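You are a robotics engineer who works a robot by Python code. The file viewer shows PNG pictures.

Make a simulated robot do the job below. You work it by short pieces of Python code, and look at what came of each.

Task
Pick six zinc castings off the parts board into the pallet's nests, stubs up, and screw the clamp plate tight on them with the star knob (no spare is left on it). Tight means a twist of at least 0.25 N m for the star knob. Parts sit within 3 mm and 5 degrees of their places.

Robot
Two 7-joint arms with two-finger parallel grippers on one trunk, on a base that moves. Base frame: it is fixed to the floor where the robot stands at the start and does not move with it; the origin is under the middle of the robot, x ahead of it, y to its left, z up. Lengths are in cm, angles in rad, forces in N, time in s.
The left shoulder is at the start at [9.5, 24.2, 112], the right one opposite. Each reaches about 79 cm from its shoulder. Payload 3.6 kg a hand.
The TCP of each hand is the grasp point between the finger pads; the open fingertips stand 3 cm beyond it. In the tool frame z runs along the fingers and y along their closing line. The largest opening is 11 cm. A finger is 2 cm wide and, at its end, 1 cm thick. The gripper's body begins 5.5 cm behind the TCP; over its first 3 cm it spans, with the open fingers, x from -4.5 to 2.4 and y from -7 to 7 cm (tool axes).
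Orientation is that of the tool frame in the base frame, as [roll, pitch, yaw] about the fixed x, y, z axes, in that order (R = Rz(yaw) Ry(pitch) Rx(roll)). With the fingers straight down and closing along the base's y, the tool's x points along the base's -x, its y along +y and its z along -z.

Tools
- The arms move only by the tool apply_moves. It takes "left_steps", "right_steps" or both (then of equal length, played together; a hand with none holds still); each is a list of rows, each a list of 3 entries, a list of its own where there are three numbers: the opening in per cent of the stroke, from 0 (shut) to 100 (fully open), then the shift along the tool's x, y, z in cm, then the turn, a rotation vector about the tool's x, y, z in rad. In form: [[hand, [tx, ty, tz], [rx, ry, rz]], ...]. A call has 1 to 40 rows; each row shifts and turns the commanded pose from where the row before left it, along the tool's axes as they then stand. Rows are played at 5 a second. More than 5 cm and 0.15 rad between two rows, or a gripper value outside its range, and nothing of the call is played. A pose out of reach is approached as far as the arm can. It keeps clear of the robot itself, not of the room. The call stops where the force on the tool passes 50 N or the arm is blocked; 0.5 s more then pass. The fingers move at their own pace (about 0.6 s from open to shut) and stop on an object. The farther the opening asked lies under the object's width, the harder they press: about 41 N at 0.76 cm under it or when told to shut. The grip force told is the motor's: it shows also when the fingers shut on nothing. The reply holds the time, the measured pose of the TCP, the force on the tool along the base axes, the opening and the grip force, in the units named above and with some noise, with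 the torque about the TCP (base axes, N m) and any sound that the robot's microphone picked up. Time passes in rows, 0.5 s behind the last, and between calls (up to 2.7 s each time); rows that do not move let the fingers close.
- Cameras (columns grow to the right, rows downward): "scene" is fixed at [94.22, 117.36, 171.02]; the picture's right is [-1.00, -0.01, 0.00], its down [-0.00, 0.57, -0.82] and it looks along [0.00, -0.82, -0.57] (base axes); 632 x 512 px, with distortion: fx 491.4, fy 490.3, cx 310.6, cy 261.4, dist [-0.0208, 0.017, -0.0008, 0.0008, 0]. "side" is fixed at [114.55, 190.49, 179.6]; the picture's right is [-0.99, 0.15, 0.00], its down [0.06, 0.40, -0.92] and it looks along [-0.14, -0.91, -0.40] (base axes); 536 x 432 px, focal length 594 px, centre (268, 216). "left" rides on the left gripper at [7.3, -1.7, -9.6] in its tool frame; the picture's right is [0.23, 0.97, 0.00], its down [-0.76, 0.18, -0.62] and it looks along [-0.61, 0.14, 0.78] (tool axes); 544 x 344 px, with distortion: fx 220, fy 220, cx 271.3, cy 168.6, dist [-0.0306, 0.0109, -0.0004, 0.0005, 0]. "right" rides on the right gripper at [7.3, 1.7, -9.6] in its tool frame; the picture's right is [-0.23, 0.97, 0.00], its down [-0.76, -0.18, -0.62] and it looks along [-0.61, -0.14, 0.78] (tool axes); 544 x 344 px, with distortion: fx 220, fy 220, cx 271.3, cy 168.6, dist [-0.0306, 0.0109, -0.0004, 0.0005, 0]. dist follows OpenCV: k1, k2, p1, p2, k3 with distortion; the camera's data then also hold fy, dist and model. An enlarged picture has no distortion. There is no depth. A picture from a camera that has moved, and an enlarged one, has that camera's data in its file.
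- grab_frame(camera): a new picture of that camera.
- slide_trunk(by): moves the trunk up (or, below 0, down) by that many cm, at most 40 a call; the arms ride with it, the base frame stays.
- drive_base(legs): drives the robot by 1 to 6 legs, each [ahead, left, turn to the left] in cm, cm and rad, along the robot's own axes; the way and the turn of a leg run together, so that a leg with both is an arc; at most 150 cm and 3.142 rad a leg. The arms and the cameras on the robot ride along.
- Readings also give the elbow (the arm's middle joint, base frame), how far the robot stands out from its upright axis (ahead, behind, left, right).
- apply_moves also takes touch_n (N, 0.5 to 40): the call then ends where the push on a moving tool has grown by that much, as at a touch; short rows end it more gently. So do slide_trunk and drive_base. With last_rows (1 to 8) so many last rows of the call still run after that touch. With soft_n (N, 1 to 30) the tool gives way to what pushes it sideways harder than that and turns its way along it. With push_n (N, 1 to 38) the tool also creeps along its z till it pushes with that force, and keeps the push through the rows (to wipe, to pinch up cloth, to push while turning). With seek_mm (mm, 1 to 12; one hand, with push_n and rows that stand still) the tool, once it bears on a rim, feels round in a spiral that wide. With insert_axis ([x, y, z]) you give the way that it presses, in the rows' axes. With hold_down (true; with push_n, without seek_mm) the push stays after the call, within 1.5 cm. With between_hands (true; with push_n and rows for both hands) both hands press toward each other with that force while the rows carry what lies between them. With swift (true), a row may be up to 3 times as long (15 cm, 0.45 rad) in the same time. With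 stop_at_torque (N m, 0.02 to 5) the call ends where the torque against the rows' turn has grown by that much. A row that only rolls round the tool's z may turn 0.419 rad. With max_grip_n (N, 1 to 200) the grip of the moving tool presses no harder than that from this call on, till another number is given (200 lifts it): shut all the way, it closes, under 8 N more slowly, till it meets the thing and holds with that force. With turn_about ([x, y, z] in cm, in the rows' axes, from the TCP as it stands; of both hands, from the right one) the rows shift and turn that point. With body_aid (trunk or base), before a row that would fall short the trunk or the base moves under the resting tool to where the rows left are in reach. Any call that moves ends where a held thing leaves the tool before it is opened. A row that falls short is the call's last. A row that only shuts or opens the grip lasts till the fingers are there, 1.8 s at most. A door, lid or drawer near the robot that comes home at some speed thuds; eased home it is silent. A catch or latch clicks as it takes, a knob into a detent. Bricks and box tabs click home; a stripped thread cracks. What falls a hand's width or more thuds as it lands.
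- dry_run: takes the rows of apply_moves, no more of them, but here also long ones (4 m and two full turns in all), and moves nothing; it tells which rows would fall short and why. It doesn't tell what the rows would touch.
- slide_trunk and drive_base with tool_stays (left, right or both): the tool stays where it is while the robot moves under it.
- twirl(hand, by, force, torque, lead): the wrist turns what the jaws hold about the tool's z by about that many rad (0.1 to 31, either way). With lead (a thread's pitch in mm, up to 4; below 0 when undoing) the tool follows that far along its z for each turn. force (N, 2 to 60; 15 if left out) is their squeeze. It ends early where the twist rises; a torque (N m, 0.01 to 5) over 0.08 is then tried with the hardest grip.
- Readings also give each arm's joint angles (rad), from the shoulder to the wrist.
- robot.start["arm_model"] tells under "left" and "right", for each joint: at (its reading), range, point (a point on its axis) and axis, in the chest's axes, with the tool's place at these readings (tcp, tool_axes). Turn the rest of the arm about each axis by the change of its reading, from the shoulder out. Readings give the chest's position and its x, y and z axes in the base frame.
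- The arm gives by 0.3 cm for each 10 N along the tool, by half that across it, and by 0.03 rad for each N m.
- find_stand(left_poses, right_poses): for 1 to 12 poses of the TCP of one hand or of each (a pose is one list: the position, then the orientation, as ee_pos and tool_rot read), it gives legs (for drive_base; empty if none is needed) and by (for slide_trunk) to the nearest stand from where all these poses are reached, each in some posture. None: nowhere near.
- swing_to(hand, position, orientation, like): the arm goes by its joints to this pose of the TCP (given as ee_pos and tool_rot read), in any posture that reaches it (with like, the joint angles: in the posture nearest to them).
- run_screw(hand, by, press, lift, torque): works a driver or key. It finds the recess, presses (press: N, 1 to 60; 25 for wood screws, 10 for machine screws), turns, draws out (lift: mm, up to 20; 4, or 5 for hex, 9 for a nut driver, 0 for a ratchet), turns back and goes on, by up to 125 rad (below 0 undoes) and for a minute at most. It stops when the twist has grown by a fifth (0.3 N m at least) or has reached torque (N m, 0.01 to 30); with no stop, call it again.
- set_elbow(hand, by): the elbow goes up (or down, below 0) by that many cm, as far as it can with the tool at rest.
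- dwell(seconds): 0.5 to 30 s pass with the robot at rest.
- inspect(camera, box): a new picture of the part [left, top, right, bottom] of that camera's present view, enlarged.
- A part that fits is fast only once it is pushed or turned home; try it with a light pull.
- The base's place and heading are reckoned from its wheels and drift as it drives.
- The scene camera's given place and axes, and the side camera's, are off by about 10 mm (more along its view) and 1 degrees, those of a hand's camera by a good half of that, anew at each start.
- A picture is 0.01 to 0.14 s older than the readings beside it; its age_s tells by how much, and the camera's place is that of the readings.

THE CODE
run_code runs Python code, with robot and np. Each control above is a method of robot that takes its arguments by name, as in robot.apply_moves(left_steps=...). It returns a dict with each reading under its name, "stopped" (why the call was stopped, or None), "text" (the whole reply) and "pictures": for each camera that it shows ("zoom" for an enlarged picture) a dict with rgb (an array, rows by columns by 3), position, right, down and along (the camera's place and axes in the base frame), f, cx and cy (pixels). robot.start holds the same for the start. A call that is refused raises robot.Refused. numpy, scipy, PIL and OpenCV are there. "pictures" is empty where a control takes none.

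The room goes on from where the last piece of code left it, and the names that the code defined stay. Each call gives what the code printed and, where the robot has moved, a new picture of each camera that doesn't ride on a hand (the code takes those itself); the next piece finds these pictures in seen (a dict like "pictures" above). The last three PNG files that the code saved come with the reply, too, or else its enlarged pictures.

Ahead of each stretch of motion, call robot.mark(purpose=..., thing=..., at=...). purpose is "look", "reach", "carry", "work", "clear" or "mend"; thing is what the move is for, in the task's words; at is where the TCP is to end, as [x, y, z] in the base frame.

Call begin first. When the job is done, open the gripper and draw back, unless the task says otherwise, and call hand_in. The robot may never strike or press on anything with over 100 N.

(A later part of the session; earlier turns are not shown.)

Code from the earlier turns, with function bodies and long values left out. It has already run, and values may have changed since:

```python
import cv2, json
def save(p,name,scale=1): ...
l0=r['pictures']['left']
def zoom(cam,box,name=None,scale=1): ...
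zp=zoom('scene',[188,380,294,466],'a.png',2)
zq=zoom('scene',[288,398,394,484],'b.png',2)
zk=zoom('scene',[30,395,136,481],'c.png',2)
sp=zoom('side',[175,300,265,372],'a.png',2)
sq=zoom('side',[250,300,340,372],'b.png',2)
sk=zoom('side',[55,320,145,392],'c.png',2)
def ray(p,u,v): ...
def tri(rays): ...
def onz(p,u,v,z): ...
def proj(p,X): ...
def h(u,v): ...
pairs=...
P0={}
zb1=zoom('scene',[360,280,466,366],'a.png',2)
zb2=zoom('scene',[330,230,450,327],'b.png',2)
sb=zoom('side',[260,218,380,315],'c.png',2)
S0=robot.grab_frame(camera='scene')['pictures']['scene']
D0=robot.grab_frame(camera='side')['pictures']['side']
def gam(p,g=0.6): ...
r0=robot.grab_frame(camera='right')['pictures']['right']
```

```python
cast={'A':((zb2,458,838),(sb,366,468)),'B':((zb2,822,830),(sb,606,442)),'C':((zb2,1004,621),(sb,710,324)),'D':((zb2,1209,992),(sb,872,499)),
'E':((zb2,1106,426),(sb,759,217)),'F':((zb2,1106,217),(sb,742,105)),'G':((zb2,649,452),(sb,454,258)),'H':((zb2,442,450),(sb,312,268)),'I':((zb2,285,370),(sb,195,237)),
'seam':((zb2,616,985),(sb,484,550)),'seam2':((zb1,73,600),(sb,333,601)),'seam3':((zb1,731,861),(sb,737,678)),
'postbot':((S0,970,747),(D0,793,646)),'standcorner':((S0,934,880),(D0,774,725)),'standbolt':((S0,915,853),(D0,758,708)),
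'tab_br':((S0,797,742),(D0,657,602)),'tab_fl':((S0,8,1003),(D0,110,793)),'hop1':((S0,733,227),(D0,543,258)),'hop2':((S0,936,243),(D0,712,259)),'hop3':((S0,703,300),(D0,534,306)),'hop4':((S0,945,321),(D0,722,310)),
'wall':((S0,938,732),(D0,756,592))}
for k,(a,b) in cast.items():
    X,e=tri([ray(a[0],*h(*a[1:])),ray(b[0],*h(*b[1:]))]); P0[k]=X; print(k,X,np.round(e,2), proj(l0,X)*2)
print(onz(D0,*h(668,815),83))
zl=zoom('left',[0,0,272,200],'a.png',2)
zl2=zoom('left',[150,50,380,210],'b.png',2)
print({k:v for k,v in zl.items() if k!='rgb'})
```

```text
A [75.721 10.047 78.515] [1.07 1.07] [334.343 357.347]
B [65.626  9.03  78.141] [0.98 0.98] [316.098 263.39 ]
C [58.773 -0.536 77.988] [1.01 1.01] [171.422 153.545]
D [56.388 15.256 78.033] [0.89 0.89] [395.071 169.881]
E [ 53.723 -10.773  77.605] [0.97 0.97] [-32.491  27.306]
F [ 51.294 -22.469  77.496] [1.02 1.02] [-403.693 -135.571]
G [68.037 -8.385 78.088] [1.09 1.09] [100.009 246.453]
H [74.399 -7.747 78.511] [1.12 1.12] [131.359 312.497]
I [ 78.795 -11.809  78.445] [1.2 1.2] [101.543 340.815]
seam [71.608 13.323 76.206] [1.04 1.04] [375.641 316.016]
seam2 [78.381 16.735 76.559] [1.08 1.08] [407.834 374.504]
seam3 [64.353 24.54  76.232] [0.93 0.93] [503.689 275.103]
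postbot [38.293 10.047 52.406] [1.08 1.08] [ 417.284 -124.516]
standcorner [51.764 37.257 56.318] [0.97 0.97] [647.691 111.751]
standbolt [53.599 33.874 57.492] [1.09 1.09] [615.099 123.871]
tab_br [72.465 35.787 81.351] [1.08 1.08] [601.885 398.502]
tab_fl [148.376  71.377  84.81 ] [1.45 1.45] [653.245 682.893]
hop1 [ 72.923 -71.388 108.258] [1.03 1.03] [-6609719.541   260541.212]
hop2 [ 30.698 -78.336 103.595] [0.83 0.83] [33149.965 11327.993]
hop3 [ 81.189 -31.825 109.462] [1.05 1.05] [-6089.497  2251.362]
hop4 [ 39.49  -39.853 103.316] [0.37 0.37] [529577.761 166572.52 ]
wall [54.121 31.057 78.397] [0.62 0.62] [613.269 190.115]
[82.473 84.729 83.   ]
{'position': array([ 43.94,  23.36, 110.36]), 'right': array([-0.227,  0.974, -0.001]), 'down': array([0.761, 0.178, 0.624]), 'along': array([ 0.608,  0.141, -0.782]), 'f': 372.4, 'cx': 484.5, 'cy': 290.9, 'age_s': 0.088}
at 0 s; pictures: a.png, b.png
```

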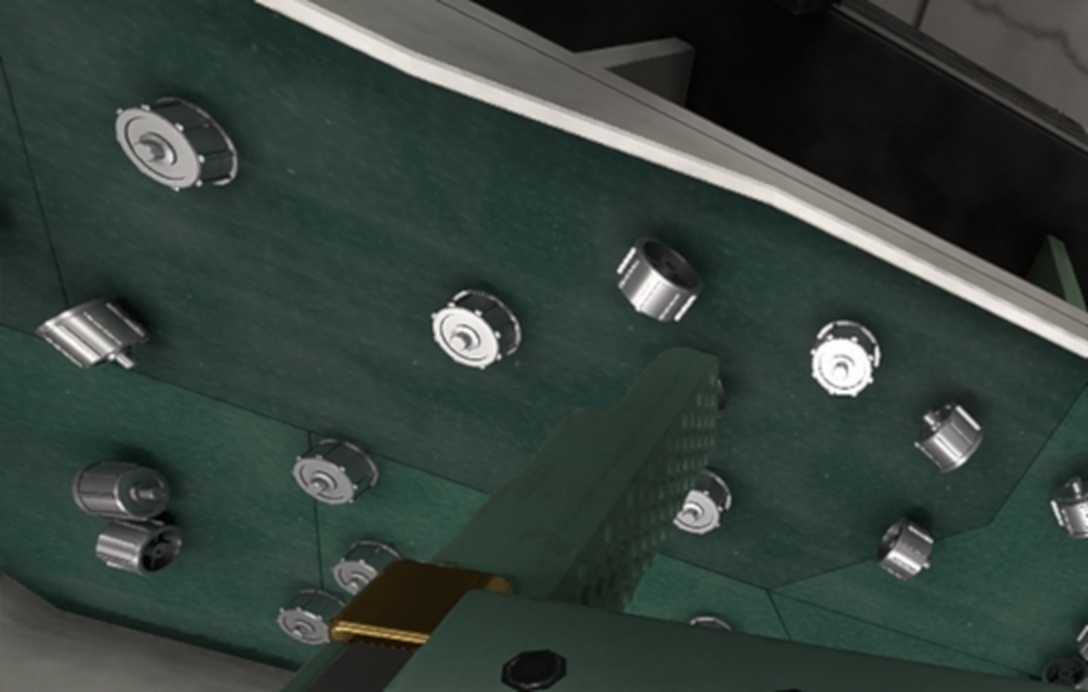

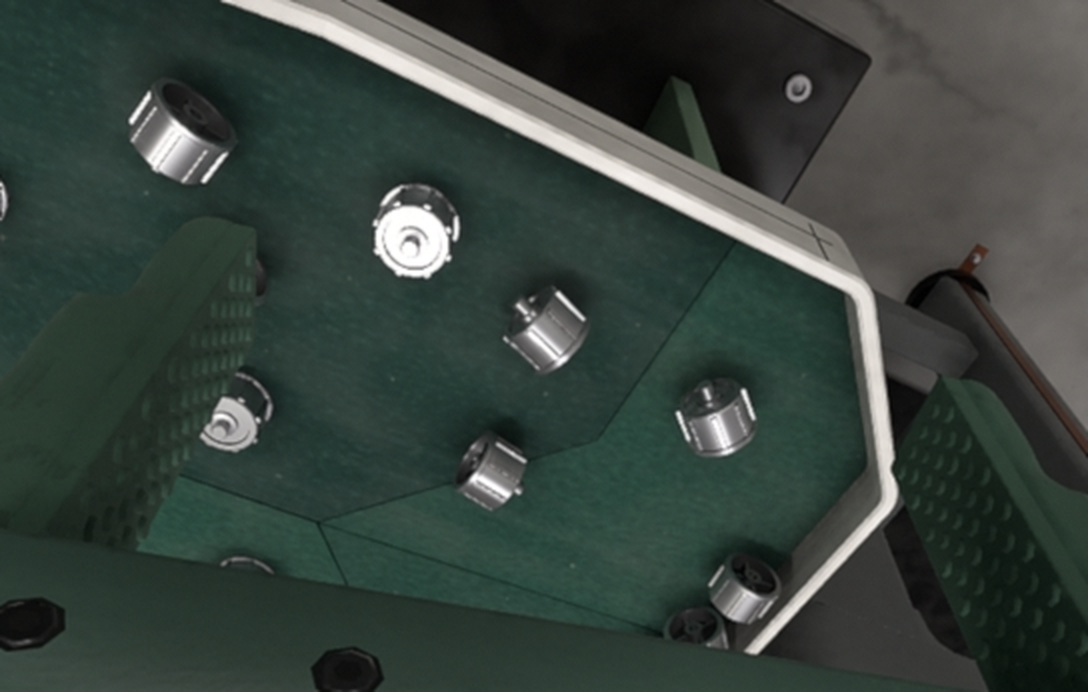

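```python
from scipy.optimize import least_squares
from scipy.spatial.transform import Rotation as Ro
def corr(p,c):
    q=dict(p); Rm=np.stack([p['right'],p['down'],p['along']],1)
    U,_,Vt=np.linalg.svd(Rm); Rm=U@Vt
    q['position']=np.array(p['position'])+Rm@c[:3]
    R2=Rm@Ro.from_rotvec(c[3:6]).as_matrix()
    q['right'],q['down'],q['along']=R2.T
    return q
OBS=[]
for d in (pairs,cast):
    for k,(a,b) in d.items():
        if k in('wall','hop4','tab_br','tab_fl','postbot','standcorner','knob'): sg=4
        elif k.startswith('hop') or k=='standbolt': sg=1
        else: sg=0.6
        OBS.append((k,'scene',a[0],h(*a[1:]),sg)); OBS.append((k,'side',b[0],h(*b[1:]),sg))
for k,uv in {'E':(147,150),'C':(459,342),'D':(840,373),'B':(689,514),'G':(317,487),'seam':(768,588),'seam3':(988,524)}.items(): OBS.append((k,'left',zl,h(*uv),1))
for k,uv in {'D':(411,247),'B':(217,430),'seam':(320,522),'seam3':(597,440),'standbolt':(798,88)}.items(): OBS.append((k,'left',zl2,h(*uv),1))
names=sorted({o[0] for o in OBS}); idx={n:i for i,n in enumerate(names)}
lev=[list('ABCDEFGHI'),['seam','seam2','seam3'],['n%d'%i for i in range(6)],['h%d'%i for i in range(6)],['c_bl','c_br','c_fl','c_fr'],['pin0','pin1','pin2']]
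ci={'scene':0,'side':1,'left':2}
def res(x):
    C=x[:18].reshape(3,6); X=x[18:].reshape(-1,3); r=[]
    cache={}
    for k,c,p,uv,sg in OBS:
        if id(p) not in cache: cache[id(p)]=corr(p,C[ci[c]])
        r+=list((proj(cache[id(p)],X[idx[k]])-uv)/sg)
    for g in lev:
        z=np.array([X[idx[k],2] for k in g]); r+=list((z-z.mean())/0.02)
    s=np.array([.7,.7,1.3,.012,.012,.012])
    r+=list(C[0]/s)+list(C[1]/s)+list(C[2]/(s*.55))
    return np.array(r)
x0=np.concatenate([np.zeros(18)]+[P0[n] for n in names])
sol=least_squares(res,x0,loss='soft_l1')
C=sol.x[:18].reshape(3,6); P1={n:sol.x[18:].reshape(-1,3)[idx[n]] for n in names}
print(C,sol.cost)
for n in names: print(n,P1[n])
```

```text
[[-0.136  1.679  0.382  0.001  0.015 -0.008]
 [ 0.191  0.033 -0.158  0.003  0.001  0.008]
 [-0.116  0.108 -0.754 -0.003 -0.001  0.   ]] 11.163190196262674
A [75.433 15.05  81.491]
B [65.803 14.572 81.489]
C [59.239  5.594 81.493]
D [57.007 20.749 81.494]
E [54.461 -3.683 81.491]
F [ 52.118 -14.728  81.492]
G [68.044 -2.129 81.492]
H [74.046 -2.149 81.492]
I [78.28  -6.026 81.49 ]
c_bl [112.428  48.653  86.432]
c_br [98.468 51.151 86.436]
c_fl [114.748  61.777  86.441]
c_fr [100.788  64.245  86.437]
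h0 [87.097 55.458 85.205]
h1 [82.741 57.883 85.203]
h2 [82.652 62.872 85.205]
h3 [86.933 65.433 85.207]
h4 [91.284 63.009 85.204]
h5 [91.373 58.027 85.205]
hop1 [ 72.021 -65.99  109.622]
hop2 [ 35.717 -57.259 110.018]
hop3 [ 80.657 -24.913 111.564]
hop4 [ 43.374 -23.681 109.16 ]
hub [87.014 60.427 87.107]
knob [138.5    60.161  87.238]
n0 [108.323  51.735  87.288]
n1 [103.415  52.618  87.29 ]
n2 [101.707  57.296  87.287]
n3 [104.924  61.093  87.291]
n4 [109.831  60.218  87.291]
n5 [111.53   55.546  87.291]
pin0 [106.158  46.755  86.573]
pin1 [91.054 50.972 86.572]
pin2 [89.834 53.139 86.572]
postbot [38.932 14.702 55.972]
seam [71.464 18.199 79.242]
seam2 [77.947 21.051 79.242]
seam3 [64.511 29.02  79.239]
standbolt [53.701 37.222 60.284]
standcorner [51.969 40.591 59.23 ]
studtop [106.627  56.386  92.034]
tab_br [72.421 39.615 83.959]
tab_fl [147.092  71.729  84.689]
thole [92.676 52.77  84.701]
wall [54.766 35.709 81.636]
at 0 s; pictures: none, as the robot has not moved
```

```python
Sc=corr(S0,C[0]); Dc=corr(D0,C[1])
print('wheel near',onz(Sc,*h(1085,955),7),onz(Dc,*h(915,845),7))
print('wheel front',onz(Sc,*h(980,790),7),onz(Dc,*h(818,735),7))
print('wheel back',onz(Dc,*h(1045,780),7))
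for uv in [(668,815),(660,610),(112,795)]: print('table',onz(Dc,*h(*uv),84.7))
def down(yaw): return [np.pi,0,yaw]
poses=[list(P1[k][:2])+[83.5]+down(np.pi-0.6) for k in 'ABCDGH']+[list(P1['n%d'%i][:2])+[91]+down(np.pi) for i in range(6)]
r=robot.find_stand(right_poses=poses); print(r['text'])
r=robot.find_stand(left_poses=poses); print(r['text'])
r=robot.dry_run(right_steps=[[100,[5,20,0],[0,0,0]]]); print(r)
za=zoom('side',[290,250,536,432],None); save(gam(za),'a.png',2)
zb=zoom('scene',[380,290,632,512],None); save(gam(zb),'b.png',2)
zc=zoom('left',[300,50,544,300],None); save(gam(zc),'c.png',2)
```

```text
wheel near [ 8.688 19.284  7.   ] [10.153 17.564  7.   ]
wheel front [ 16.361 -17.964   7.   ] [ 16.32  -19.287   7.   ]
wheel back [-26.459   3.697   7.   ]
table [82.916 86.236 84.7  ]
table [72.655 43.113 84.7  ]
table [146.933  71.984  84.7  ]
legs: [[52.5, 67.5, 0.0]]
by: -10.0
legs: [[45.0, 67.5, 0.0], [0.0, 0.0, -1.571]]
by: -20.0
{'stopped': None, 'text': 'right hand would fall short: row 1 (row 1: joint 2, 4, 6 at its end (1 is at the shoulder); short by 2.3 cm and 0.0 rad; the last pose is in reach with the trunk moved by -5.0 cm; with body_aid the robot looks for a place from which the rows are in reach)', 'right hand would fall short': 'row 1 (row 1: joint 2, 4, 6 at its end (1 is at the shoulder); short by 2.3 cm and 0.0 rad; the last pose is in reach with the trunk moved by -5.0 cm; with body_aid the robot looks for a place from which the rows are in reach)', 'pictures': {}}
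at 0 s; pictures: scene, side, a.png, b.png, c.png
```

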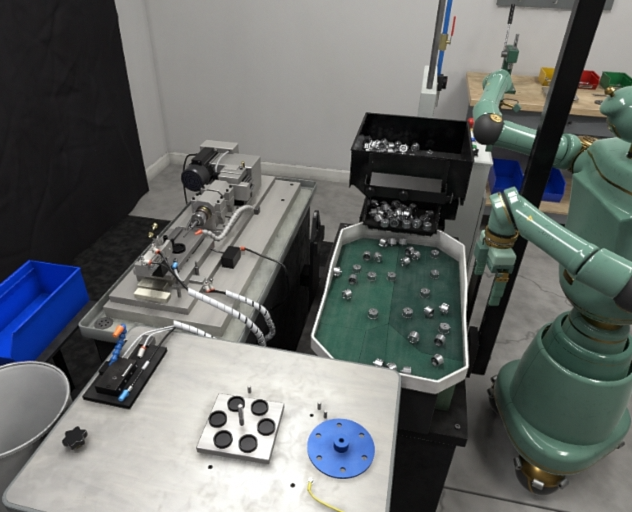

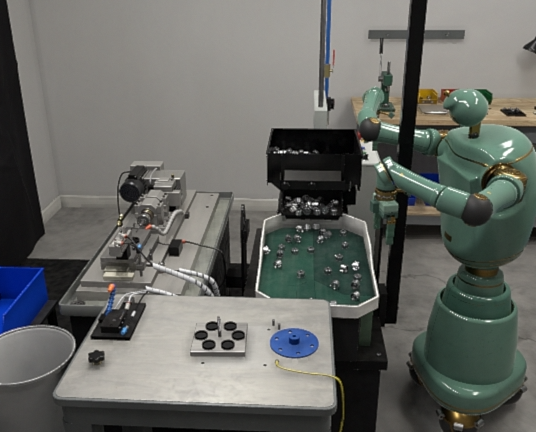

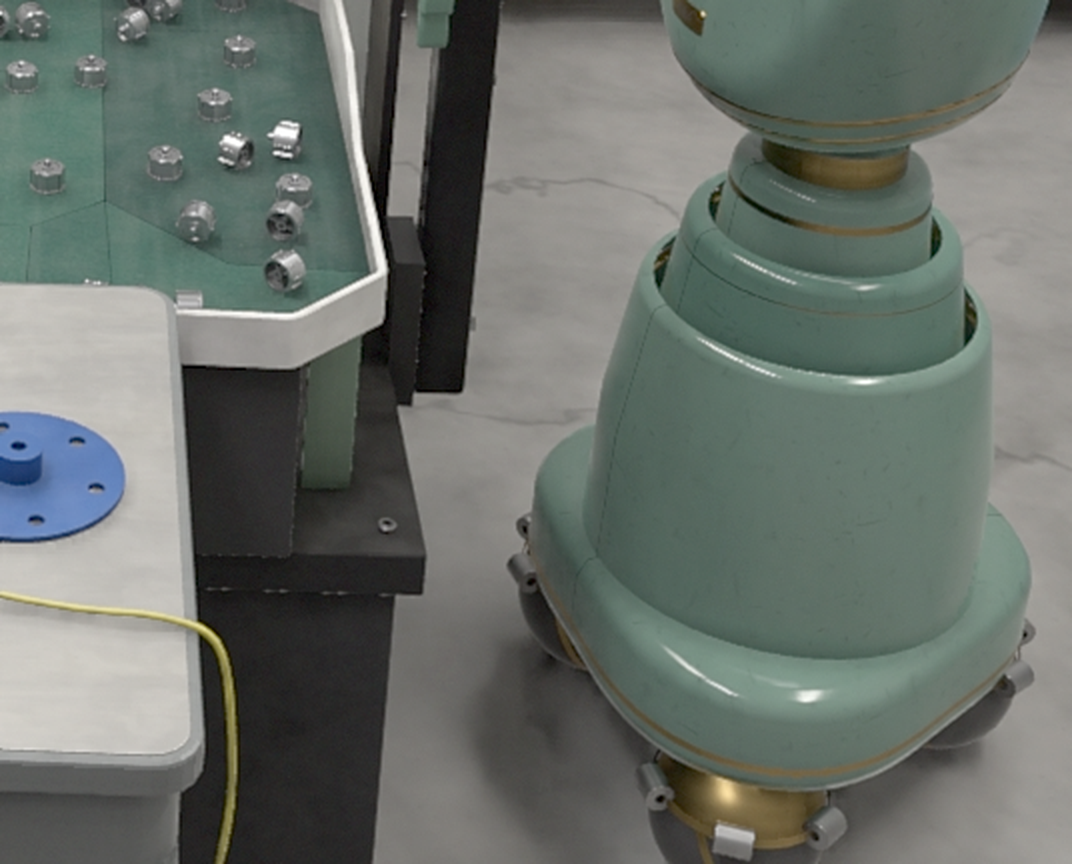

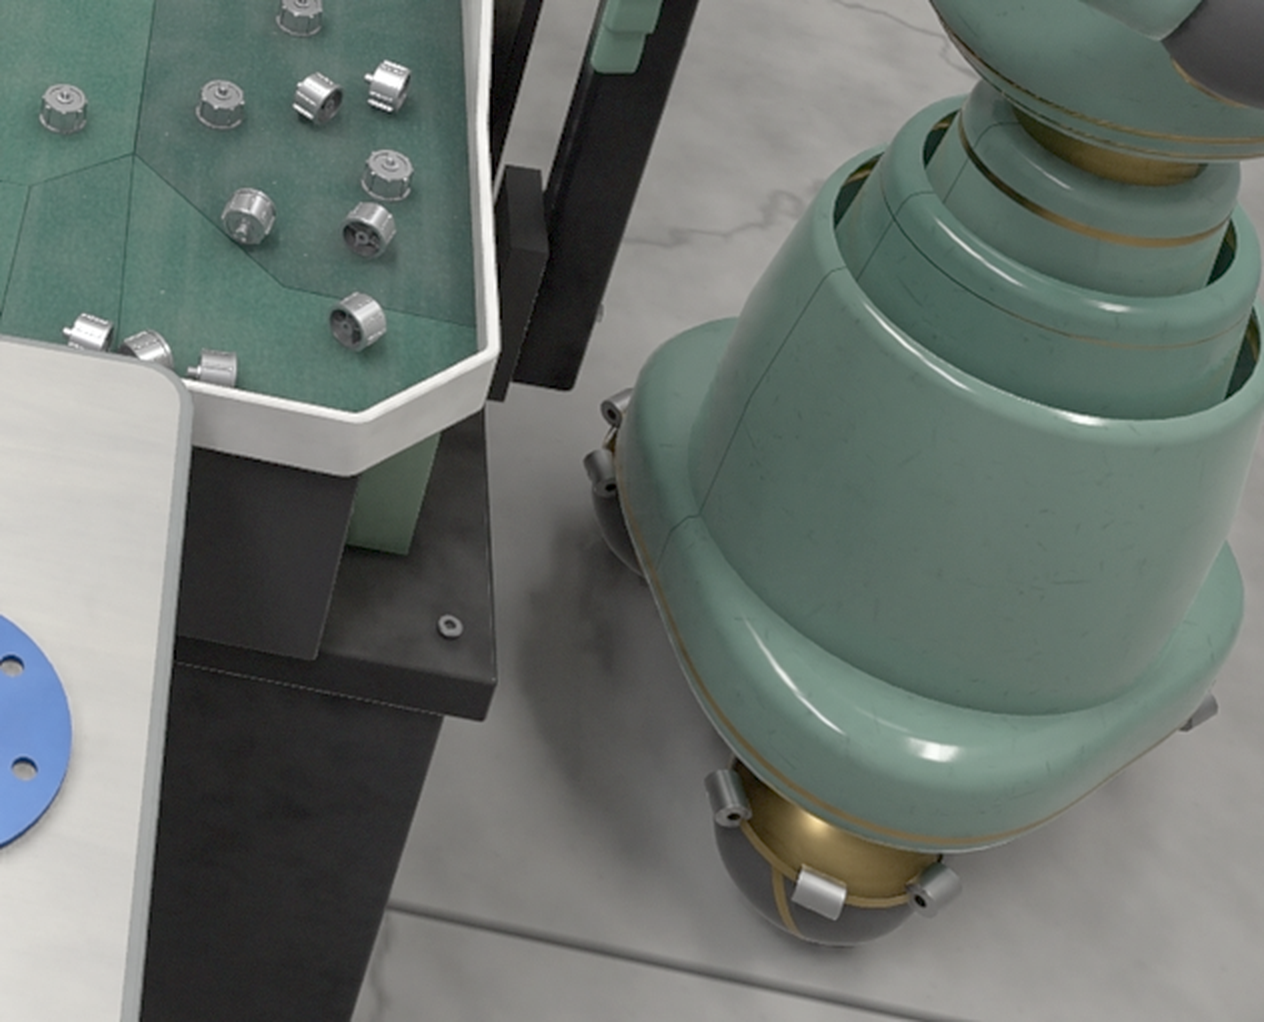

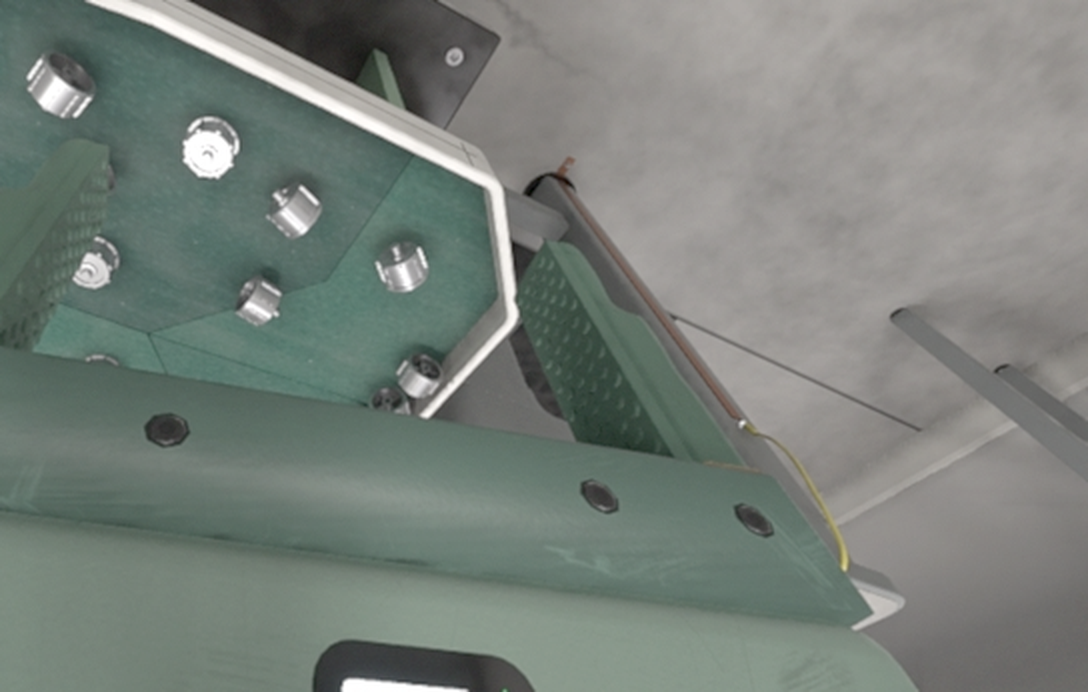

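```python
zcc=corr(zc,C[2])
for uv in [(897,315),(1000,370),(550,185),(920,430),(570,160)]: print(uv,onz(zcc,*h(*uv),0))
print('wall base',onz(zcc,*h(900,465),0),onz(zcc,*h(1080,345),0))
for z in (20,40,60,80): print(z,onz(zcc,*h(1085,462),z),onz(zcc,*h(1085,422),z))
# yellow lead
zac=corr(za,C[1])
for y in (70,72,74,76,78):
    o,d=ray(zac,*h(233,720)); X=o+d*(y-o[1])/d[1]; print(X,proj(zcc,X)*2)
zd=zoom('left',[420,120,544,290],None); save(gam(zd),'a.png',2)
ze=zoom('side',[0,340,340,432],None); save(gam(ze),'b.png',2)
zf=zoom('right',[0,100,200,330],None); zf2=dict(zf); zf2['rgb']=zf['rgb'][::-1,::-1]; save(zf2,'c.png',2)
```

```text
(897, 315) [ 95.633 175.935   0.   ]
(1000, 370) [104.333 215.579   0.   ]
(550, 185) [84.029 81.562  0.   ]
(920, 430) [127.559 215.039   0.   ]
(570, 160) [78.354 82.883  0.   ]
wall base [141.463 222.228   0.   ] [ 93.211 226.813   0.   ]
20 [112.893 228.16   20.   ] [101.865 213.99   20.   ]
40 [ 97.665 183.113  40.   ] [ 89.06  172.057  40.   ]
60 [ 82.436 138.066  60.   ] [ 76.254 130.123  60.   ]
80 [67.207 93.019 80.   ] [63.449 88.19  80.   ]
[75.498 70.    72.403] [719.162 415.885]
[76.142 72.    74.18 ] [743.81  438.121]
[76.787 74.    75.957] [769.098 460.934]
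[77.431 76.    77.734] [795.051 484.347]
[78.076 78.    79.511] [821.695 508.383]
at 0 s; pictures: a.png, b.png, c.png
```

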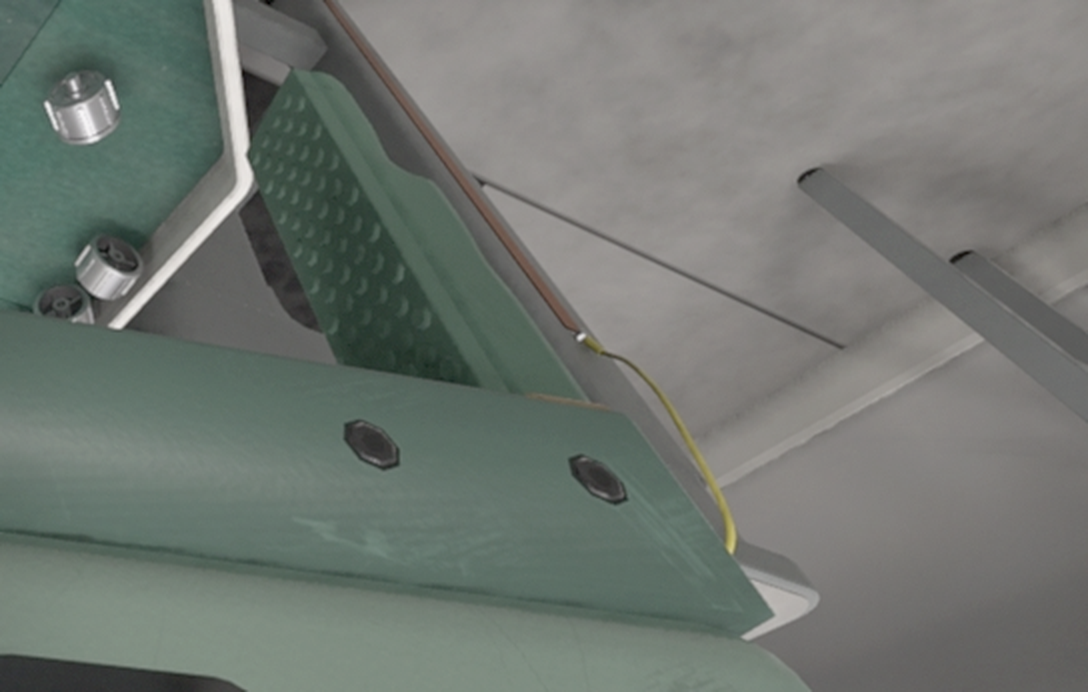

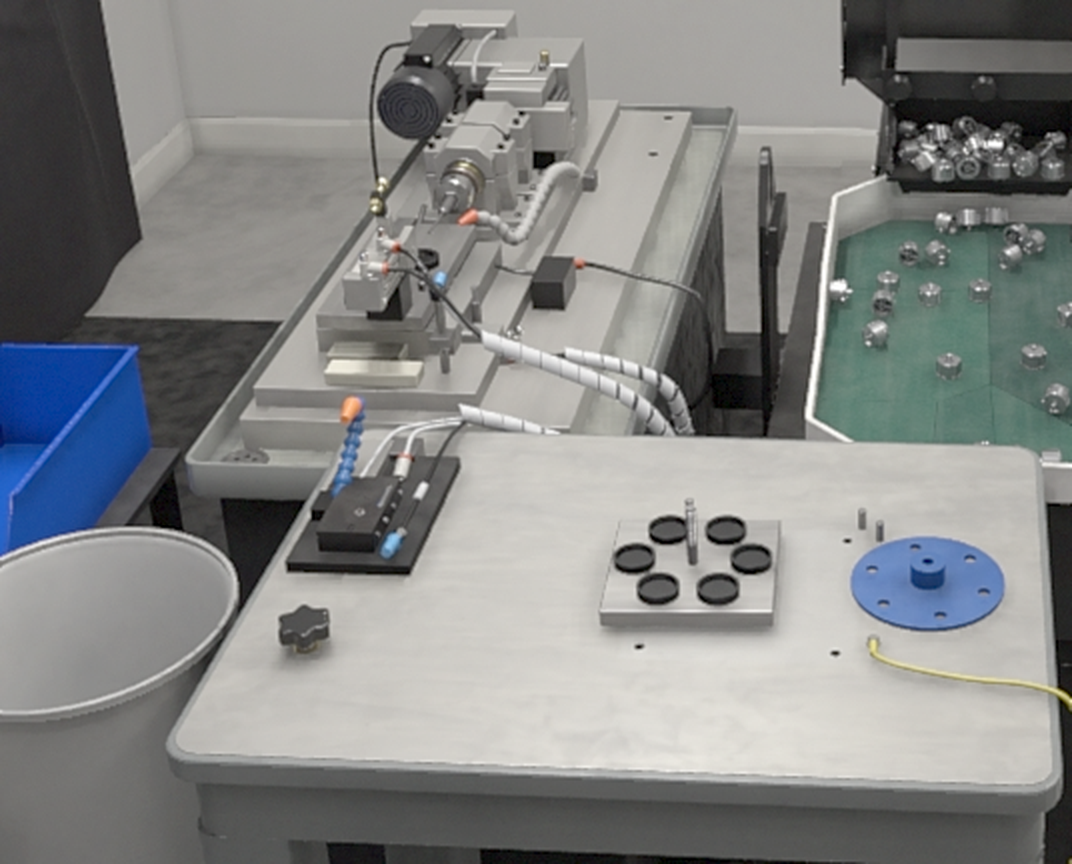

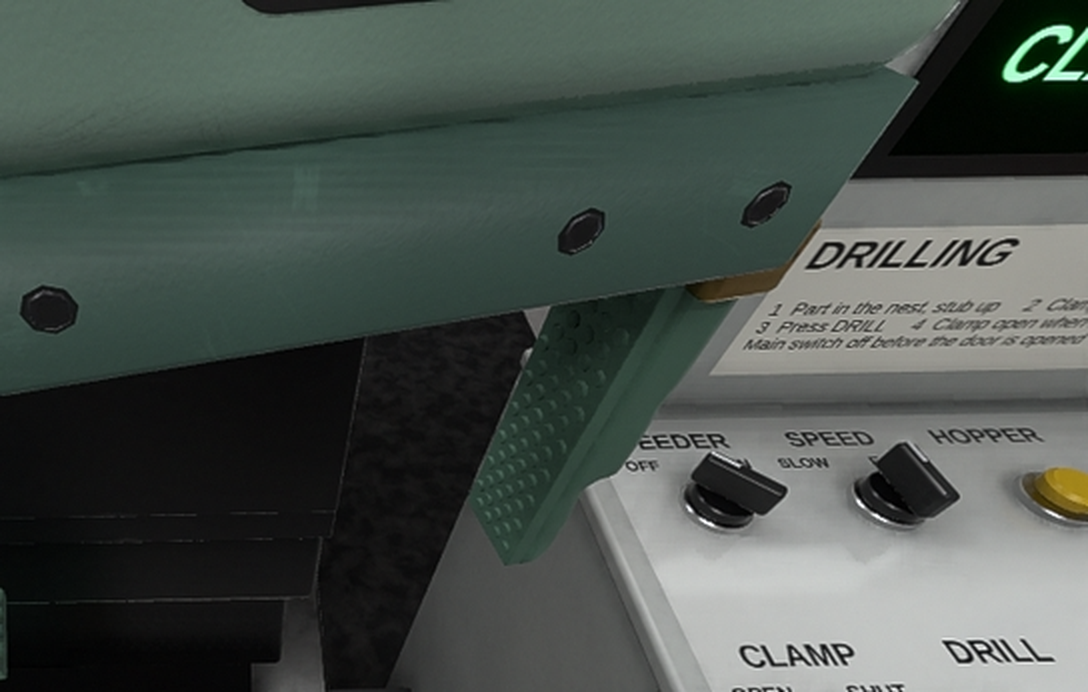

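```python
AM=robot.start['arm_model']
def fk(hand,q,chest_p,chest_R):
    m=AM[hand]; T=np.eye(4); pts=[];axs=[]
    for i in range(7):
        p=np.array(m['point'][i]);a=np.array(m['axis'][i]);a=a/np.linalg.norm(a)
        pts.append(T[:3,:3]@p+T[:3,3]); axs.append(T[:3,:3]@a)
        Rm=Ro.from_rotvec(a*(q[i]-m['at'][i])).as_matrix(); Ti=np.eye(4);Ti[:3,:3]=Rm;Ti[:3,3]=p-Rm@p
        T=T@Ti
    tcp=T[:3,:3]@np.array(m['tcp'])+T[:3,3]; Rt=T[:3,:3]@np.array(m['tool_axes']).T
    return chest_R@tcp+chest_p, chest_R@Rt, np.array(pts)@chest_R.T+chest_p
cp0=np.array(robot.start['chest position']); cR0=np.array(robot.start['chest axes']).T
print(fk('right',robot.start['right_joint angles'],cp0,cR0))
def Rz(a): return Ro.from_euler('z',a).as_matrix()
def Rdown(psi): # psi=0: start attitude (tool x along -x)
    return Rz(psi)@np.diag([-1.,1,-1])
def chest_at(x,y,hd): return Rz(hd)@cp0+[x,y,0], Rz(hd)@cR0
def ik(hand,P,Rt,ch,q0,w=0.02,qref=None):
    rg=np.array(AM[hand]['range']); qref=q0 if qref is None else qref
    def f(q):
        p,Rr,_=fk(hand,q,*ch); return np.concatenate([p-P,30*Ro.from_matrix(Rr@Rt.T).as_rotvec(),w*(q-qref)])
    s=least_squares(f,np.clip(q0,rg[:,0]+1e-3,rg[:,1]-1e-3),bounds=(rg[:,0],rg[:,1]))
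    return s.x,np.linalg.norm(s.fun[:6]),np.min(np.minimum(s.x-rg[:,0],rg[:,1]-s.x))
ch=chest_at(52,70,0.1)
qs=np.array(robot.start['right_joint angles'])
rg=np.array(AM['right']['range'])
for k,psi in [('A',0),('B',0),('C',-0.5),('D',0),('G',-0.3),('H',-0.3),('I',-0.3),('n5',0.6),('n2',0.6),('hub',0.6)]:
    P=P1[k]+[0,0,1.7 if len(k)==1 else 3.3]
    q,e,m=ik('right',P,Rdown(psi),ch,qs,w=0.3); print(k,q,round(e,2),round(m,2),fk('right',q,*ch)[2][3])
```

```text
(array([ 30.741, -52.791, 106.818]), array([[-1.,  0.,  0.],
       [ 0.,  1., -0.],
       [-0., -0., -1.]]), array([[  9.521, -17.42 , 111.943],
       [  9.521, -24.22 , 111.943],
       [ 18.692, -23.991, 113.77 ],
       [ 40.   , -26.242, 118.933],
       [ 38.799, -35.421, 121.723],
       [ 30.747, -52.788, 125.811],
       [ 30.739, -52.789, 120.31 ]]))
A [1.378 0.257 1.766 2.09  1.244 2.086 0.17 ] 0.01 0.42 [91.676 38.891 99.837]
B [ 1.411  0.515  1.911  2.148  1.266  1.986 -0.121] 0.01 0.37 [ 89.239  31.553 101.679]
C [1.473 0.901 1.957 1.765 1.235 1.775 0.477] 0.01 0.61 [ 82.517  22.453 105.641]
D [ 1.454  0.756  2.072  2.346  1.328  1.879 -0.524] 0.01 0.17 [ 85.492  25.64  103.855]
G [1.472 0.893 1.887 1.374 1.201 1.764 0.689] 0.01 0.68 [ 82.714  22.575 105.758]
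H [1.441 0.791 1.82  1.321 1.226 1.827 0.818] 0.01 0.75 [ 84.744  24.648 104.588]
I [1.469 0.901 1.83  0.984 1.185 1.752 1.082] 0.02 0.74 [ 82.517  22.378 105.938]
n5 [ 1.122 -0.401  0.439  1.375  1.154  2.862  0.982] 2.51 0.0 [87.347 60.313 96.115]
n2 [ 0.673 -0.401  0.111  1.856  1.305  2.862  1.072] 8.86 0.0 [78.079 60.233 87.416]
hub [ 1.591 -0.401  1.549  2.513  0.297  2.862 -0.794] 24.52 0.0 [ 92.118  59.241 106.317]
at 0 s; pictures: none, as the robot has not moved
```

```python
def elbow_pt(sh,wr,phi,L1=31.3,L2=28.9):
    d=wr-sh;D=np.linalg.norm(d);u=d/D;a=(L1**2-L2**2+D*D)/(2*D);r=np.sqrt(max(L1**2-a*a,0))
    up=np.array([0,0,1.])-u*u[2];up/=np.linalg.norm(up);rt=np.cross(u,up)
    return sh+u*a+r*(np.cos(phi)*up+np.sin(phi)*rt)  # phi>0: to the right of reach direction
def ik_phi(hand,P,Rt,ch,phi,q0):
    sh=fk(hand,q0,*ch)[2][1]; E=elbow_pt(sh,P-19*Rt[:,2],phi)
    def f(q):
        p,Rr,pts=fk(hand,q,*ch); return np.concatenate([p-P,30*Ro.from_matrix(Rr@Rt.T).as_rotvec(),0.1*(pts[3]-E)])
    s=least_squares(f,q0,max_nfev=40); rg=np.array(AM[hand]['range'])
    return s.x,np.linalg.norm(s.fun[:6]),np.minimum(s.x-rg[:,0],rg[:,1]-s.x)
import time;t=time.time()
for k,psi in [('A',-1.2),('D',-1.5),('C',-1.5),('H',-1.2),('n5',0.),('n2',0.),('hub',0.)]:
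    P=P1[k]+[0,0,1.7 if len(k)==1 else 3.3]; q=qs.copy()
    if len(k)>1: q=np.array([1.7,-0.5,1.2,1.5,0.6,2.2,0.3])
    for phi in np.radians([-90,-60,-30,0,30,60,90,120]):
        q,e,m=ik_phi('right',P,Rdown(psi),ch,phi,q); print(k,int(round(np.degrees(phi))),q.round(2),round(e,2),m.argmin()+1,m.min().round(2),fk('right',q,*ch)[2][3].round(0))
print(time.time()-t)
```

```text
A -90 [1.62 0.31 1.86 2.09 1.29 1.74 1.46] 0.0 4 0.42 [ 93.  37. 107.]
A -60 [2.06 0.47 1.98 2.09 1.29 1.15 1.61] 0.0 4 0.42 [ 91.  33. 118.]
A -30 [2.53 0.65 2.02 2.09 1.16 0.6  1.85] 0.0 4 0.42 [ 84.  28. 127.]
A 0 [ 3.07  0.83  1.94  2.09 -0.05  0.21  3.07] 0.0 1 -0.11 [ 73.  23. 130.]
A 30 [ 3.75  0.95  1.7   2.09 -1.47  0.6   4.08] 0.0 7 -1.08 [ 61.  19. 127.]
A 60 [ 4.49  0.93  1.38  2.09 -1.92  1.15  4.  ] 0.0 1 -1.53 [ 52.  19. 118.]
A 90 [ 5.15  0.8   1.17  2.09 -2.36  1.74  3.7 ] 0.0 1 -2.18 [ 47.  21. 107.]
A 120 [ 5.67  0.62  1.12  2.09 -2.99  2.4   3.15] 0.0 1 -2.7 [49. 25. 95.]
D -90 [1.56 0.8  2.04 2.35 1.36 1.76 1.  ] 0.0 4 0.17 [ 85.  25. 106.]
D -60 [2.25 0.95 1.74 2.35 1.47 1.15 1.09] 0.0 4 0.17 [ 81.  21. 119.]
D -30 [3.06 0.93 1.33 2.35 1.56 0.57 1.13] 0.0 1 -0.09 [ 71.  21. 128.]
D 0 [ 3.71  0.76  1.07  2.35  3.13  0.03 -0.33] 0.0 1 -0.75 [ 58.  23. 131.]
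D 30 [ 4.21  0.51  1.01  2.35  4.43  0.57 -2.08] 0.0 5 -1.56 [ 45.  27. 128.]
D 60 [ 4.65  0.28  1.08  2.35  4.19  1.15 -2.38] 0.0 1 -1.68 [ 37.  33. 119.]
D 90 [ 5.08  0.09  1.24  2.35  3.84  1.76 -2.75] 0.0 1 -2.11 [ 34.  38. 106.]
D 120 [ 5.53 -0.01  1.47  2.35  3.22  2.47 -3.37] 0.0 1 -2.57 [39. 42. 94.]
C -90 [1.53 0.92 1.95 1.77 1.23 1.72 1.49] 0.0 3 0.62 [ 83.  22. 107.]
C -60 [2.2  1.03 1.74 1.77 1.11 1.19 1.68] 0.0 4 0.75 [ 79.  20. 117.]
C -30 [2.96 1.03 1.43 1.77 0.8  0.72 2.02] 0.0 1 0.0 [ 71.  19. 125.]
C 0 [ 3.65  0.93  1.21  1.77 -0.12  0.48  2.84] 0.0 1 -0.68 [ 61.  20. 127.]
C 30 [ 4.2   0.78  1.14  1.77 -1.17  0.72  3.52] 0.0 1 -1.23 [ 50.  22. 125.]
C 60 [ 4.66  0.62  1.19  1.77 -1.77  1.19  3.58] 0.0 1 -1.7 [ 43.  24. 117.]
C 90 [ 5.1   0.5   1.31  1.77 -2.28  1.72  3.37] 0.0 1 -2.13 [ 40.  27. 107.]
C 120 [ 5.53  0.43  1.47  1.77 -2.93  2.3   2.91] 0.0 1 -2.56 [43. 29. 96.]
H -90 [1.56 0.81 1.85 1.32 1.17 1.71 1.76] 0.0 3 0.71 [ 85.  24. 107.]
H -60 [2.01 0.91 1.93 1.32 0.92 1.29 1.95] 0.0 3 0.63 [ 83.  22. 115.]
H -30 [2.52 1.02 1.94 1.32 0.49 0.95 2.27] 0.0 1 0.45 [ 78.  20. 120.]
H 0 [ 3.14  1.12  1.81  1.32 -0.21  0.8   2.77] 0.0 1 -0.17 [ 70.  18. 123.]
H 30 [ 3.88  1.16  1.56  1.32 -0.99  0.95  3.18] 0.0 1 -0.91 [ 62.  17. 120.]
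H 60 [ 4.61  1.11  1.31  1.32 -1.64  1.29  3.29] 0.0 1 -1.65 [ 56.  17. 115.]
H 90 [ 5.22  1.01  1.2   1.32 -2.21  1.71  3.15] 0.0 1 -2.25 [ 54.  18. 107.]
H 120 [ 5.72  0.9   1.21  1.32 -2.85  2.16  2.82] 0.0 1 -2.76 [55. 20. 99.]
n5 -90 [ 1.73 -0.78  1.57  1.47  1.01  1.86  1.96] 0.0 2 -0.38 [ 86.  69. 111.]
n5 -60 [ 2.15 -0.67  2.25  1.47  0.81  1.39  2.22] 0.0 2 -0.27 [ 87.  67. 120.]
n5 -30 [ 2.38 -0.39  2.77  1.47  0.43  1.03  2.58] 0.0 3 -0.21 [ 88.  60. 126.]
n5 0 [ 2.44 -0.06  3.19  1.47 -0.23  0.88  3.09] 0.0 3 -0.63 [ 90.  52. 129.]
n5 30 [ 2.35  0.26  3.6   1.47 -0.98  1.03  3.51] 0.0 3 -1.04 [ 92.  43. 126.]
n5 60 [ 2.12  0.52  4.1   1.47 -1.61  1.39  3.63] 0.0 3 -1.53 [ 92.  36. 120.]
n5 90 [ 1.74  0.62  4.71  1.47 -2.2   1.86  3.5 ] 0.0 3 -2.14 [ 92.  34. 111.]
n5 120 [ 1.36  0.52  5.32  1.47 -2.92  2.42  3.08] 0.0 3 -2.75 [ 92.  36. 102.]
n2 -90 [ 1.7  -1.08  1.55  1.92  1.03  1.87  1.81] 0.0 2 -0.68 [ 78.  75. 111.]
n2 -60 [ 2.39 -0.9   2.46  1.92  0.96  1.29  2.08] 0.0 2 -0.49 [ 80.  72. 122.]
n2 -30 [ 2.62 -0.52  2.94  1.92  0.67  0.82  2.48] 0.0 3 -0.37 [ 83.  64. 130.]
n2 0 [ 2.64 -0.11  3.27  1.92 -0.15  0.58  3.26] 0.0 3 -0.7 [ 86.  53. 133.]
n2 30 [ 2.52  0.28  3.61  1.92 -1.1   0.82  3.91] 0.0 3 -1.04 [ 89.  42. 130.]
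n2 60 [ 2.23  0.6   4.06  1.92 -1.69  1.29  4.02] 0.0 3 -1.49 [ 90.  34. 122.]
n2 90 [ 1.73  0.74  4.7   1.92 -2.22  1.87  3.83] 0.0 3 -2.13 [ 91.  31. 111.]
n2 120 [ 1.23  0.61  5.34  1.92 -2.98  2.59  3.27] 0.0 3 -2.78 [89. 33. 99.]
hub -90 [ 0.57 -1.53  0.45  2.41  1.06  1.87  1.78] 0.0 2 -1.13 [ 64.  78. 110.]
hub -60 [ 3.1  -1.14  3.2   2.41  1.18  1.22  2.04] 0.0 2 -0.73 [ 67.  76. 124.]
hub -30 [ 3.   -0.67  3.35  2.41  1.12  0.63  2.33] 0.0 3 -0.79 [ 73.  68. 134.]
hub 0 [ 2.85 -0.22  3.52  2.41 -0.05  0.22  3.62] 0.0 3 -0.95 [ 80.  56. 137.]
hub 30 [ 2.63  0.2   3.75  2.41 -1.44  0.63  4.69] 0.0 7 -1.69 [ 86.  45. 134.]
hub 60 [ 2.28  0.54  4.11  2.41 -1.85  1.22  4.63] 0.0 7 -1.63 [ 91.  36. 124.]
hub 90 [ 1.73  0.69  4.66  2.41 -2.26  1.87  4.37] 0.0 3 -2.1 [ 91.  32. 110.]
hub 120 [ 1.16  0.58  5.24  2.41 -3.05  2.78  3.65] 0.0 3 -2.67 [88. 34. 97.]
0.9179131984710693
at 0 s; pictures: none, as the robot has not moved
```

```python
def chest_at(x,y,hd,by=0):
    th=np.arccos((35.5+by)/36.3); Ry=Ro.from_euler('y',th).as_matrix()
    return Rz(hd)@np.array([36.3*np.sin(th),0,112.33+by])+[x,y,0], Rz(hd)@Ry
ql=np.array(robot.start['left_joint angles'])
def simpath(hand,q,ch,way,n=12):
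    p,Rt,_=fk(hand,q,*ch); psi=np.arctan2(-Rt[0,1],Rt[1,1])
    for nm,P,ps in way:
        mm=9;ee=0
        for s in np.linspace(0,1,n+1)[1:]:
            q,e,m=ik(hand,p+(P-p)*s,Rdown(psi+(ps-psi)*s),ch,q,w=0.3); mm=min(mm,m);ee=max(ee,e)
        p=P;psi=ps; print(nm,q.round(2),round(ee,2),round(mm,2),fk(hand,q,*ch)[2][3].round(0))
    return q
for st in [(33,55,-1.25,-1.5),(34,55,-1.35,0)]:
    ch=chest_at(*st); print(st,'shoulder',fk('left',ql,*ch)[2][1],'tcp',fk('left',ql,*ch)[0])
    way=[]
    for c,n in zip('CBAGHD',['n5','n4','n0','n3','n1','n2']):
        way+=[(c,P1[c]+[0,0,1.7],-1.3),(n,P1[n]+[0,0,3.3],-0.4)]
    simpath('left',ql,ch,way)
# post edges
def plane_x(c1,uv1,c2,uv2):
    o1,d1=ray(c1,*h(*uv1));o2,d2=ray(c2,*h(*uv2)); t=np.linalg.solve(np.array([d1[:2],-d2[:2]]).T,o2[:2]-o1[:2]); return o1+d1*t[0],o2+d2*t[1]
print('post L',plane_x(Sc,(1122,100),Dc,(813,100)));print('post R',plane_x(Sc,(1177,100),Dc,(844,100)))
print('head',tri([ray(Sc,*h(1218,183)),ray(Dc,*h(893,187))]))
for nm,uv in [('chestfront',(876,330)),('belly',(885,480)),('skirt',(880,590)),('skirt2',(855,690))]:
    o,d=ray(Dc,*h(*uv)); print(nm,o+d*(-5-o[1])/d[1])
zbc=corr(zb,C[0])
print('cab corner top',tri([ray(zbc,*h(443,717)),ray(zac,*h(393,596))]),'stand corner',tri([ray(zbc,*h(496,680)),ray(zac,*h(425,555))]))
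print('wall corners',tri([ray(zbc,*h(360,418)),ray(zac,*h(298,316))]),tri([ray(zbc,*h(495,352)),ray(zac,*h(383,270))]))
```

```text
(33, 55, -1.25, -1.5) shoulder [ 60.519  48.832 110.173] tcp [73.766 11.504 93.045]
C [ 1.64  0.46 -1.44  1.7   1.95 -1.95  1.81] 0.0 0.61 [ 80.  26. 102.]
n5 [ 1.7   2.   -1.52  1.29  2.24 -1.75  0.67] 0.0 0.25 [ 85.  68. 113.]
B [ 1.67  0.82 -1.54  2.08  1.92 -1.84  1.79] 0.0 0.2 [ 87.  34. 104.]
n4 [ 1.79  2.12 -1.57  1.34  2.22 -1.78  0.62] 0.0 0.15 [ 83.  71. 112.]
A [ 1.73  1.03 -1.59  1.98  1.93 -1.73  1.45] 0.0 0.33 [ 90.  40. 106.]
n0 [ 1.8   2.03 -1.54  1.5   2.2  -1.8   0.88] 0.0 0.38 [ 85.  69. 112.]
G [ 1.74  0.42 -1.52  1.25  1.98 -1.8   1.34] 0.0 0.49 [ 79.  24. 105.]
n3 [ 1.87  2.28 -1.58  1.6   2.18 -1.83  0.74] 0.0 0.29 [ 79.  74. 111.]
H [ 1.77  0.5  -1.56  1.16  2.01 -1.76  1.17] 0.0 0.31 [ 81.  26. 106.]
n1 [ 1.87  2.17 -1.57  1.75  2.17 -1.84  1.01] 0.0 0.4 [ 82.  72. 111.]
D [ 1.78  0.65 -1.73  2.32  1.86 -1.77  2.19] 1.98 0.0 [ 84.  29. 106.]
n2 [ 1.93  2.3  -1.59  1.79  2.17 -1.89  0.94] 3.3 0.0 [ 78.  75. 110.]
(34, 55, -1.35, 0) shoulder [ 59.657  51.053 111.947] tcp [ 69.569  10.552 100.827]
C [ 1.48  0.52 -1.45  1.58  1.91 -1.87  1.69] 0.0 0.47 [ 78.  27. 104.]
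n5 [ 1.55  2.03 -1.59  1.25  2.24 -1.66  0.65] 0.0 0.35 [ 86.  68. 114.]
B [ 1.51  0.88 -1.56  1.96  1.88 -1.75  1.69] 0.0 0.3 [ 86.  35. 106.]
n4 [ 1.63  2.15 -1.64  1.32  2.21 -1.68  0.61] 0.0 0.24 [ 83.  71. 114.]
A [ 1.57  1.07 -1.61  1.86  1.9  -1.65  1.36] 0.0 0.39 [ 89.  40. 108.]
n0 [ 1.63  2.05 -1.6   1.45  2.18 -1.7   0.86] 0.0 0.48 [ 85.  69. 114.]
G [ 1.58  0.44 -1.54  1.06  1.97 -1.73  1.2 ] 0.0 0.53 [ 77.  25. 106.]
n3 [ 1.7   2.32 -1.64  1.58  2.16 -1.72  0.74] 0.0 0.25 [ 80.  75. 113.]
H [ 1.61  0.5  -1.57  0.96  2.01 -1.7   1.03] 0.0 0.28 [ 78.  26. 107.]
n1 [ 1.69  2.19 -1.62  1.71  2.14 -1.74  0.99] 0.0 0.37 [ 83.  72. 113.]
D [ 1.6   0.74 -1.73  2.22  1.82 -1.72  2.09] 0.0 0.01 [ 84.  31. 107.]
n2 [ 1.71  2.33 -1.64  1.77  2.13 -1.74  0.92] 1.06 0.0 [ 79.  75. 113.]
post L (array([ 42.378,  10.854, 148.338]), array([ 42.378,  10.854, 153.634]))
post R (array([ 39.67 ,  16.344, 149.501]), array([ 39.67 ,  16.344, 154.289]))
head (array([ 20.7  ,  -3.514, 136.306]), [0.09021200747325424, 0.090212007473277])
chestfront [ 20.128  -5.    109.725]
belly [14.766 -5.    78.648]
skirt [12.939 -5.    53.638]
skirt2 [15.767 -5.    29.472]
cab corner top (array([54.062, 40.343, 56.048]), [0.05088875462111682, 0.05088875462112264]) stand corner (array([51.712, 40.244, 59.431]), [0.014760472999769998, 0.014760472999801967])
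wall corners (array([63.067, 40.693, 81.706]), [0.14127705220518544, 0.14127705220518028]) (array([55.334, 36.598, 82.247]), [0.0015646746699234171, 0.0015646746699047684])
at 0 s; pictures: none, as the robot has not moved
```

```python
zb3=zoom('scene',[345,255,451,341])
robot.mark(purpose='reach',thing='zinc castings on the parts board',at=[73,18.2,100.8])
r=robot.drive_base(legs=[[-8.3,71.7,-1.25]]); print(r['text']); last=r
```

```text
t: 4.5
left_ee_pos: [72.9, 17.32, 100.72]
left_tool_rot: [-3.141, 0.001, 1.893]
left_force: [-1.2, -0.3, -0.5]
left_wrist_torque: [0.03, 0.01, -0.04]
left_gripper_width: 11.0
left_grasp_force: 0.1
left_joint angles: [1.861, 0.859, -1.428, 1.777, 2.436, -2.192, 1.702]
left_elbow: [87.04, 42.33, 114.01]
right_ee_pos: [-7.42, 12.29, 106.8]
right_tool_rot: [-3.141, 0.0, 1.891]
right_force: [0.2, -0.1, -0.9]
right_wrist_torque: [0.01, 0.0, 0.06]
right_gripper_width: 11.0
right_grasp_force: 0.2
right_joint angles: [1.979, -0.024, 1.257, 1.963, 0.466, 2.229, 0.342]
right_elbow: [20.87, 11.62, 119.16]
trunk travel left (down, up): [-23.7, 52.6]
robot x, y, heading: [32.79, 58.56, -1.247]
stands out: [56.7, 27.8, 52.8, 59.8]
chest position: [35.45, 50.75, 112.46]
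chest axes: [[0.3083, -0.9277, -0.2107], [0.949, 0.3152, 0.0005], [0.066, -0.2001, 0.9776]]
cut short: leg 1
at 5 s; pictures: scene, side, 029_zoom.png
```

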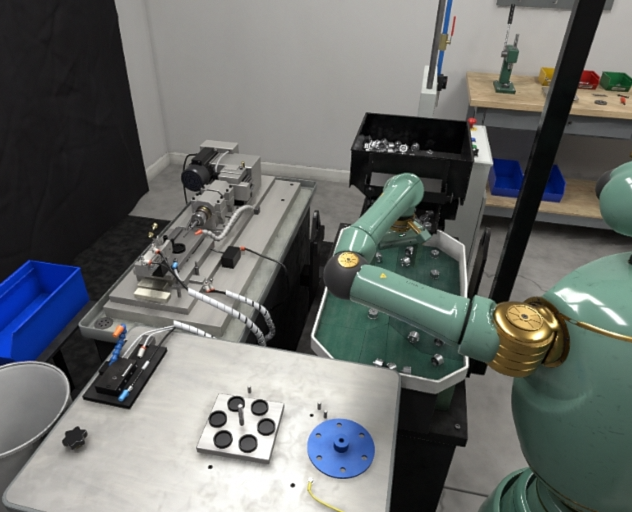

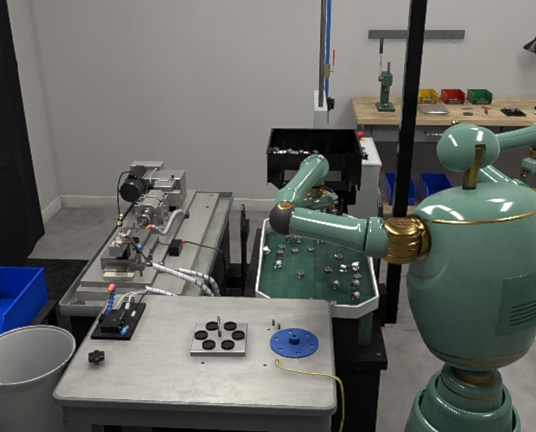

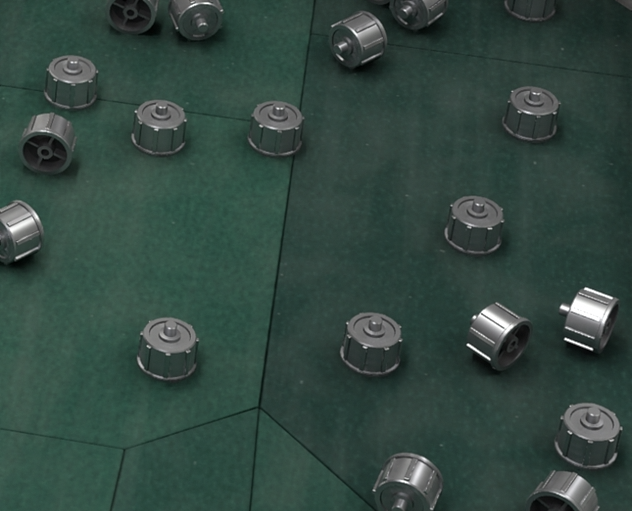

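```python
print(r['stopped'], r['cut short'])
za2=zoom('side',[330,280,536,432],None); save(gam(za2),'a.png',2)
l1=robot.grab_frame(camera='left'); print(l1['text']); l1=l1['pictures']['left']; save(l1,'b.png',2)
print({k:v for k,v in l1.items() if k!='rgb'})
for k in 'ABCDEFGHI': print(k,proj(corr(l1,C[2]),P1[k])*2)
r1=robot.grab_frame(camera='right')['pictures']['right']; save(gam(r1),'c.png',2)
```

```text
None leg 1
taken
{'position': array([ 69.01,  23.72, 110.42]), 'right': array([ 0.852,  0.524, -0.001]), 'down': array([ 0.411, -0.667,  0.621]), 'along': array([ 0.325, -0.529, -0.784]), 'f': 220.0, 'cx': 271.3, 'cy': 168.6, 'fy': 220.0, 'dist': array([-0.031,  0.011, -0.   ,  0.001,  0.   ]), 'model': 'radial', 'age_s': 0.094}
A [558.603 194.913]
B [424.557 122.464]
C [285.482 190.073]
D [304.908 -94.843]
E [196.363 260.51 ]
F [155.637 342.883]
G [373.773 321.191]
H [439.676 349.988]
I [464.481 393.843]
at 5 s; pictures: a.png, b.png, c.png
```

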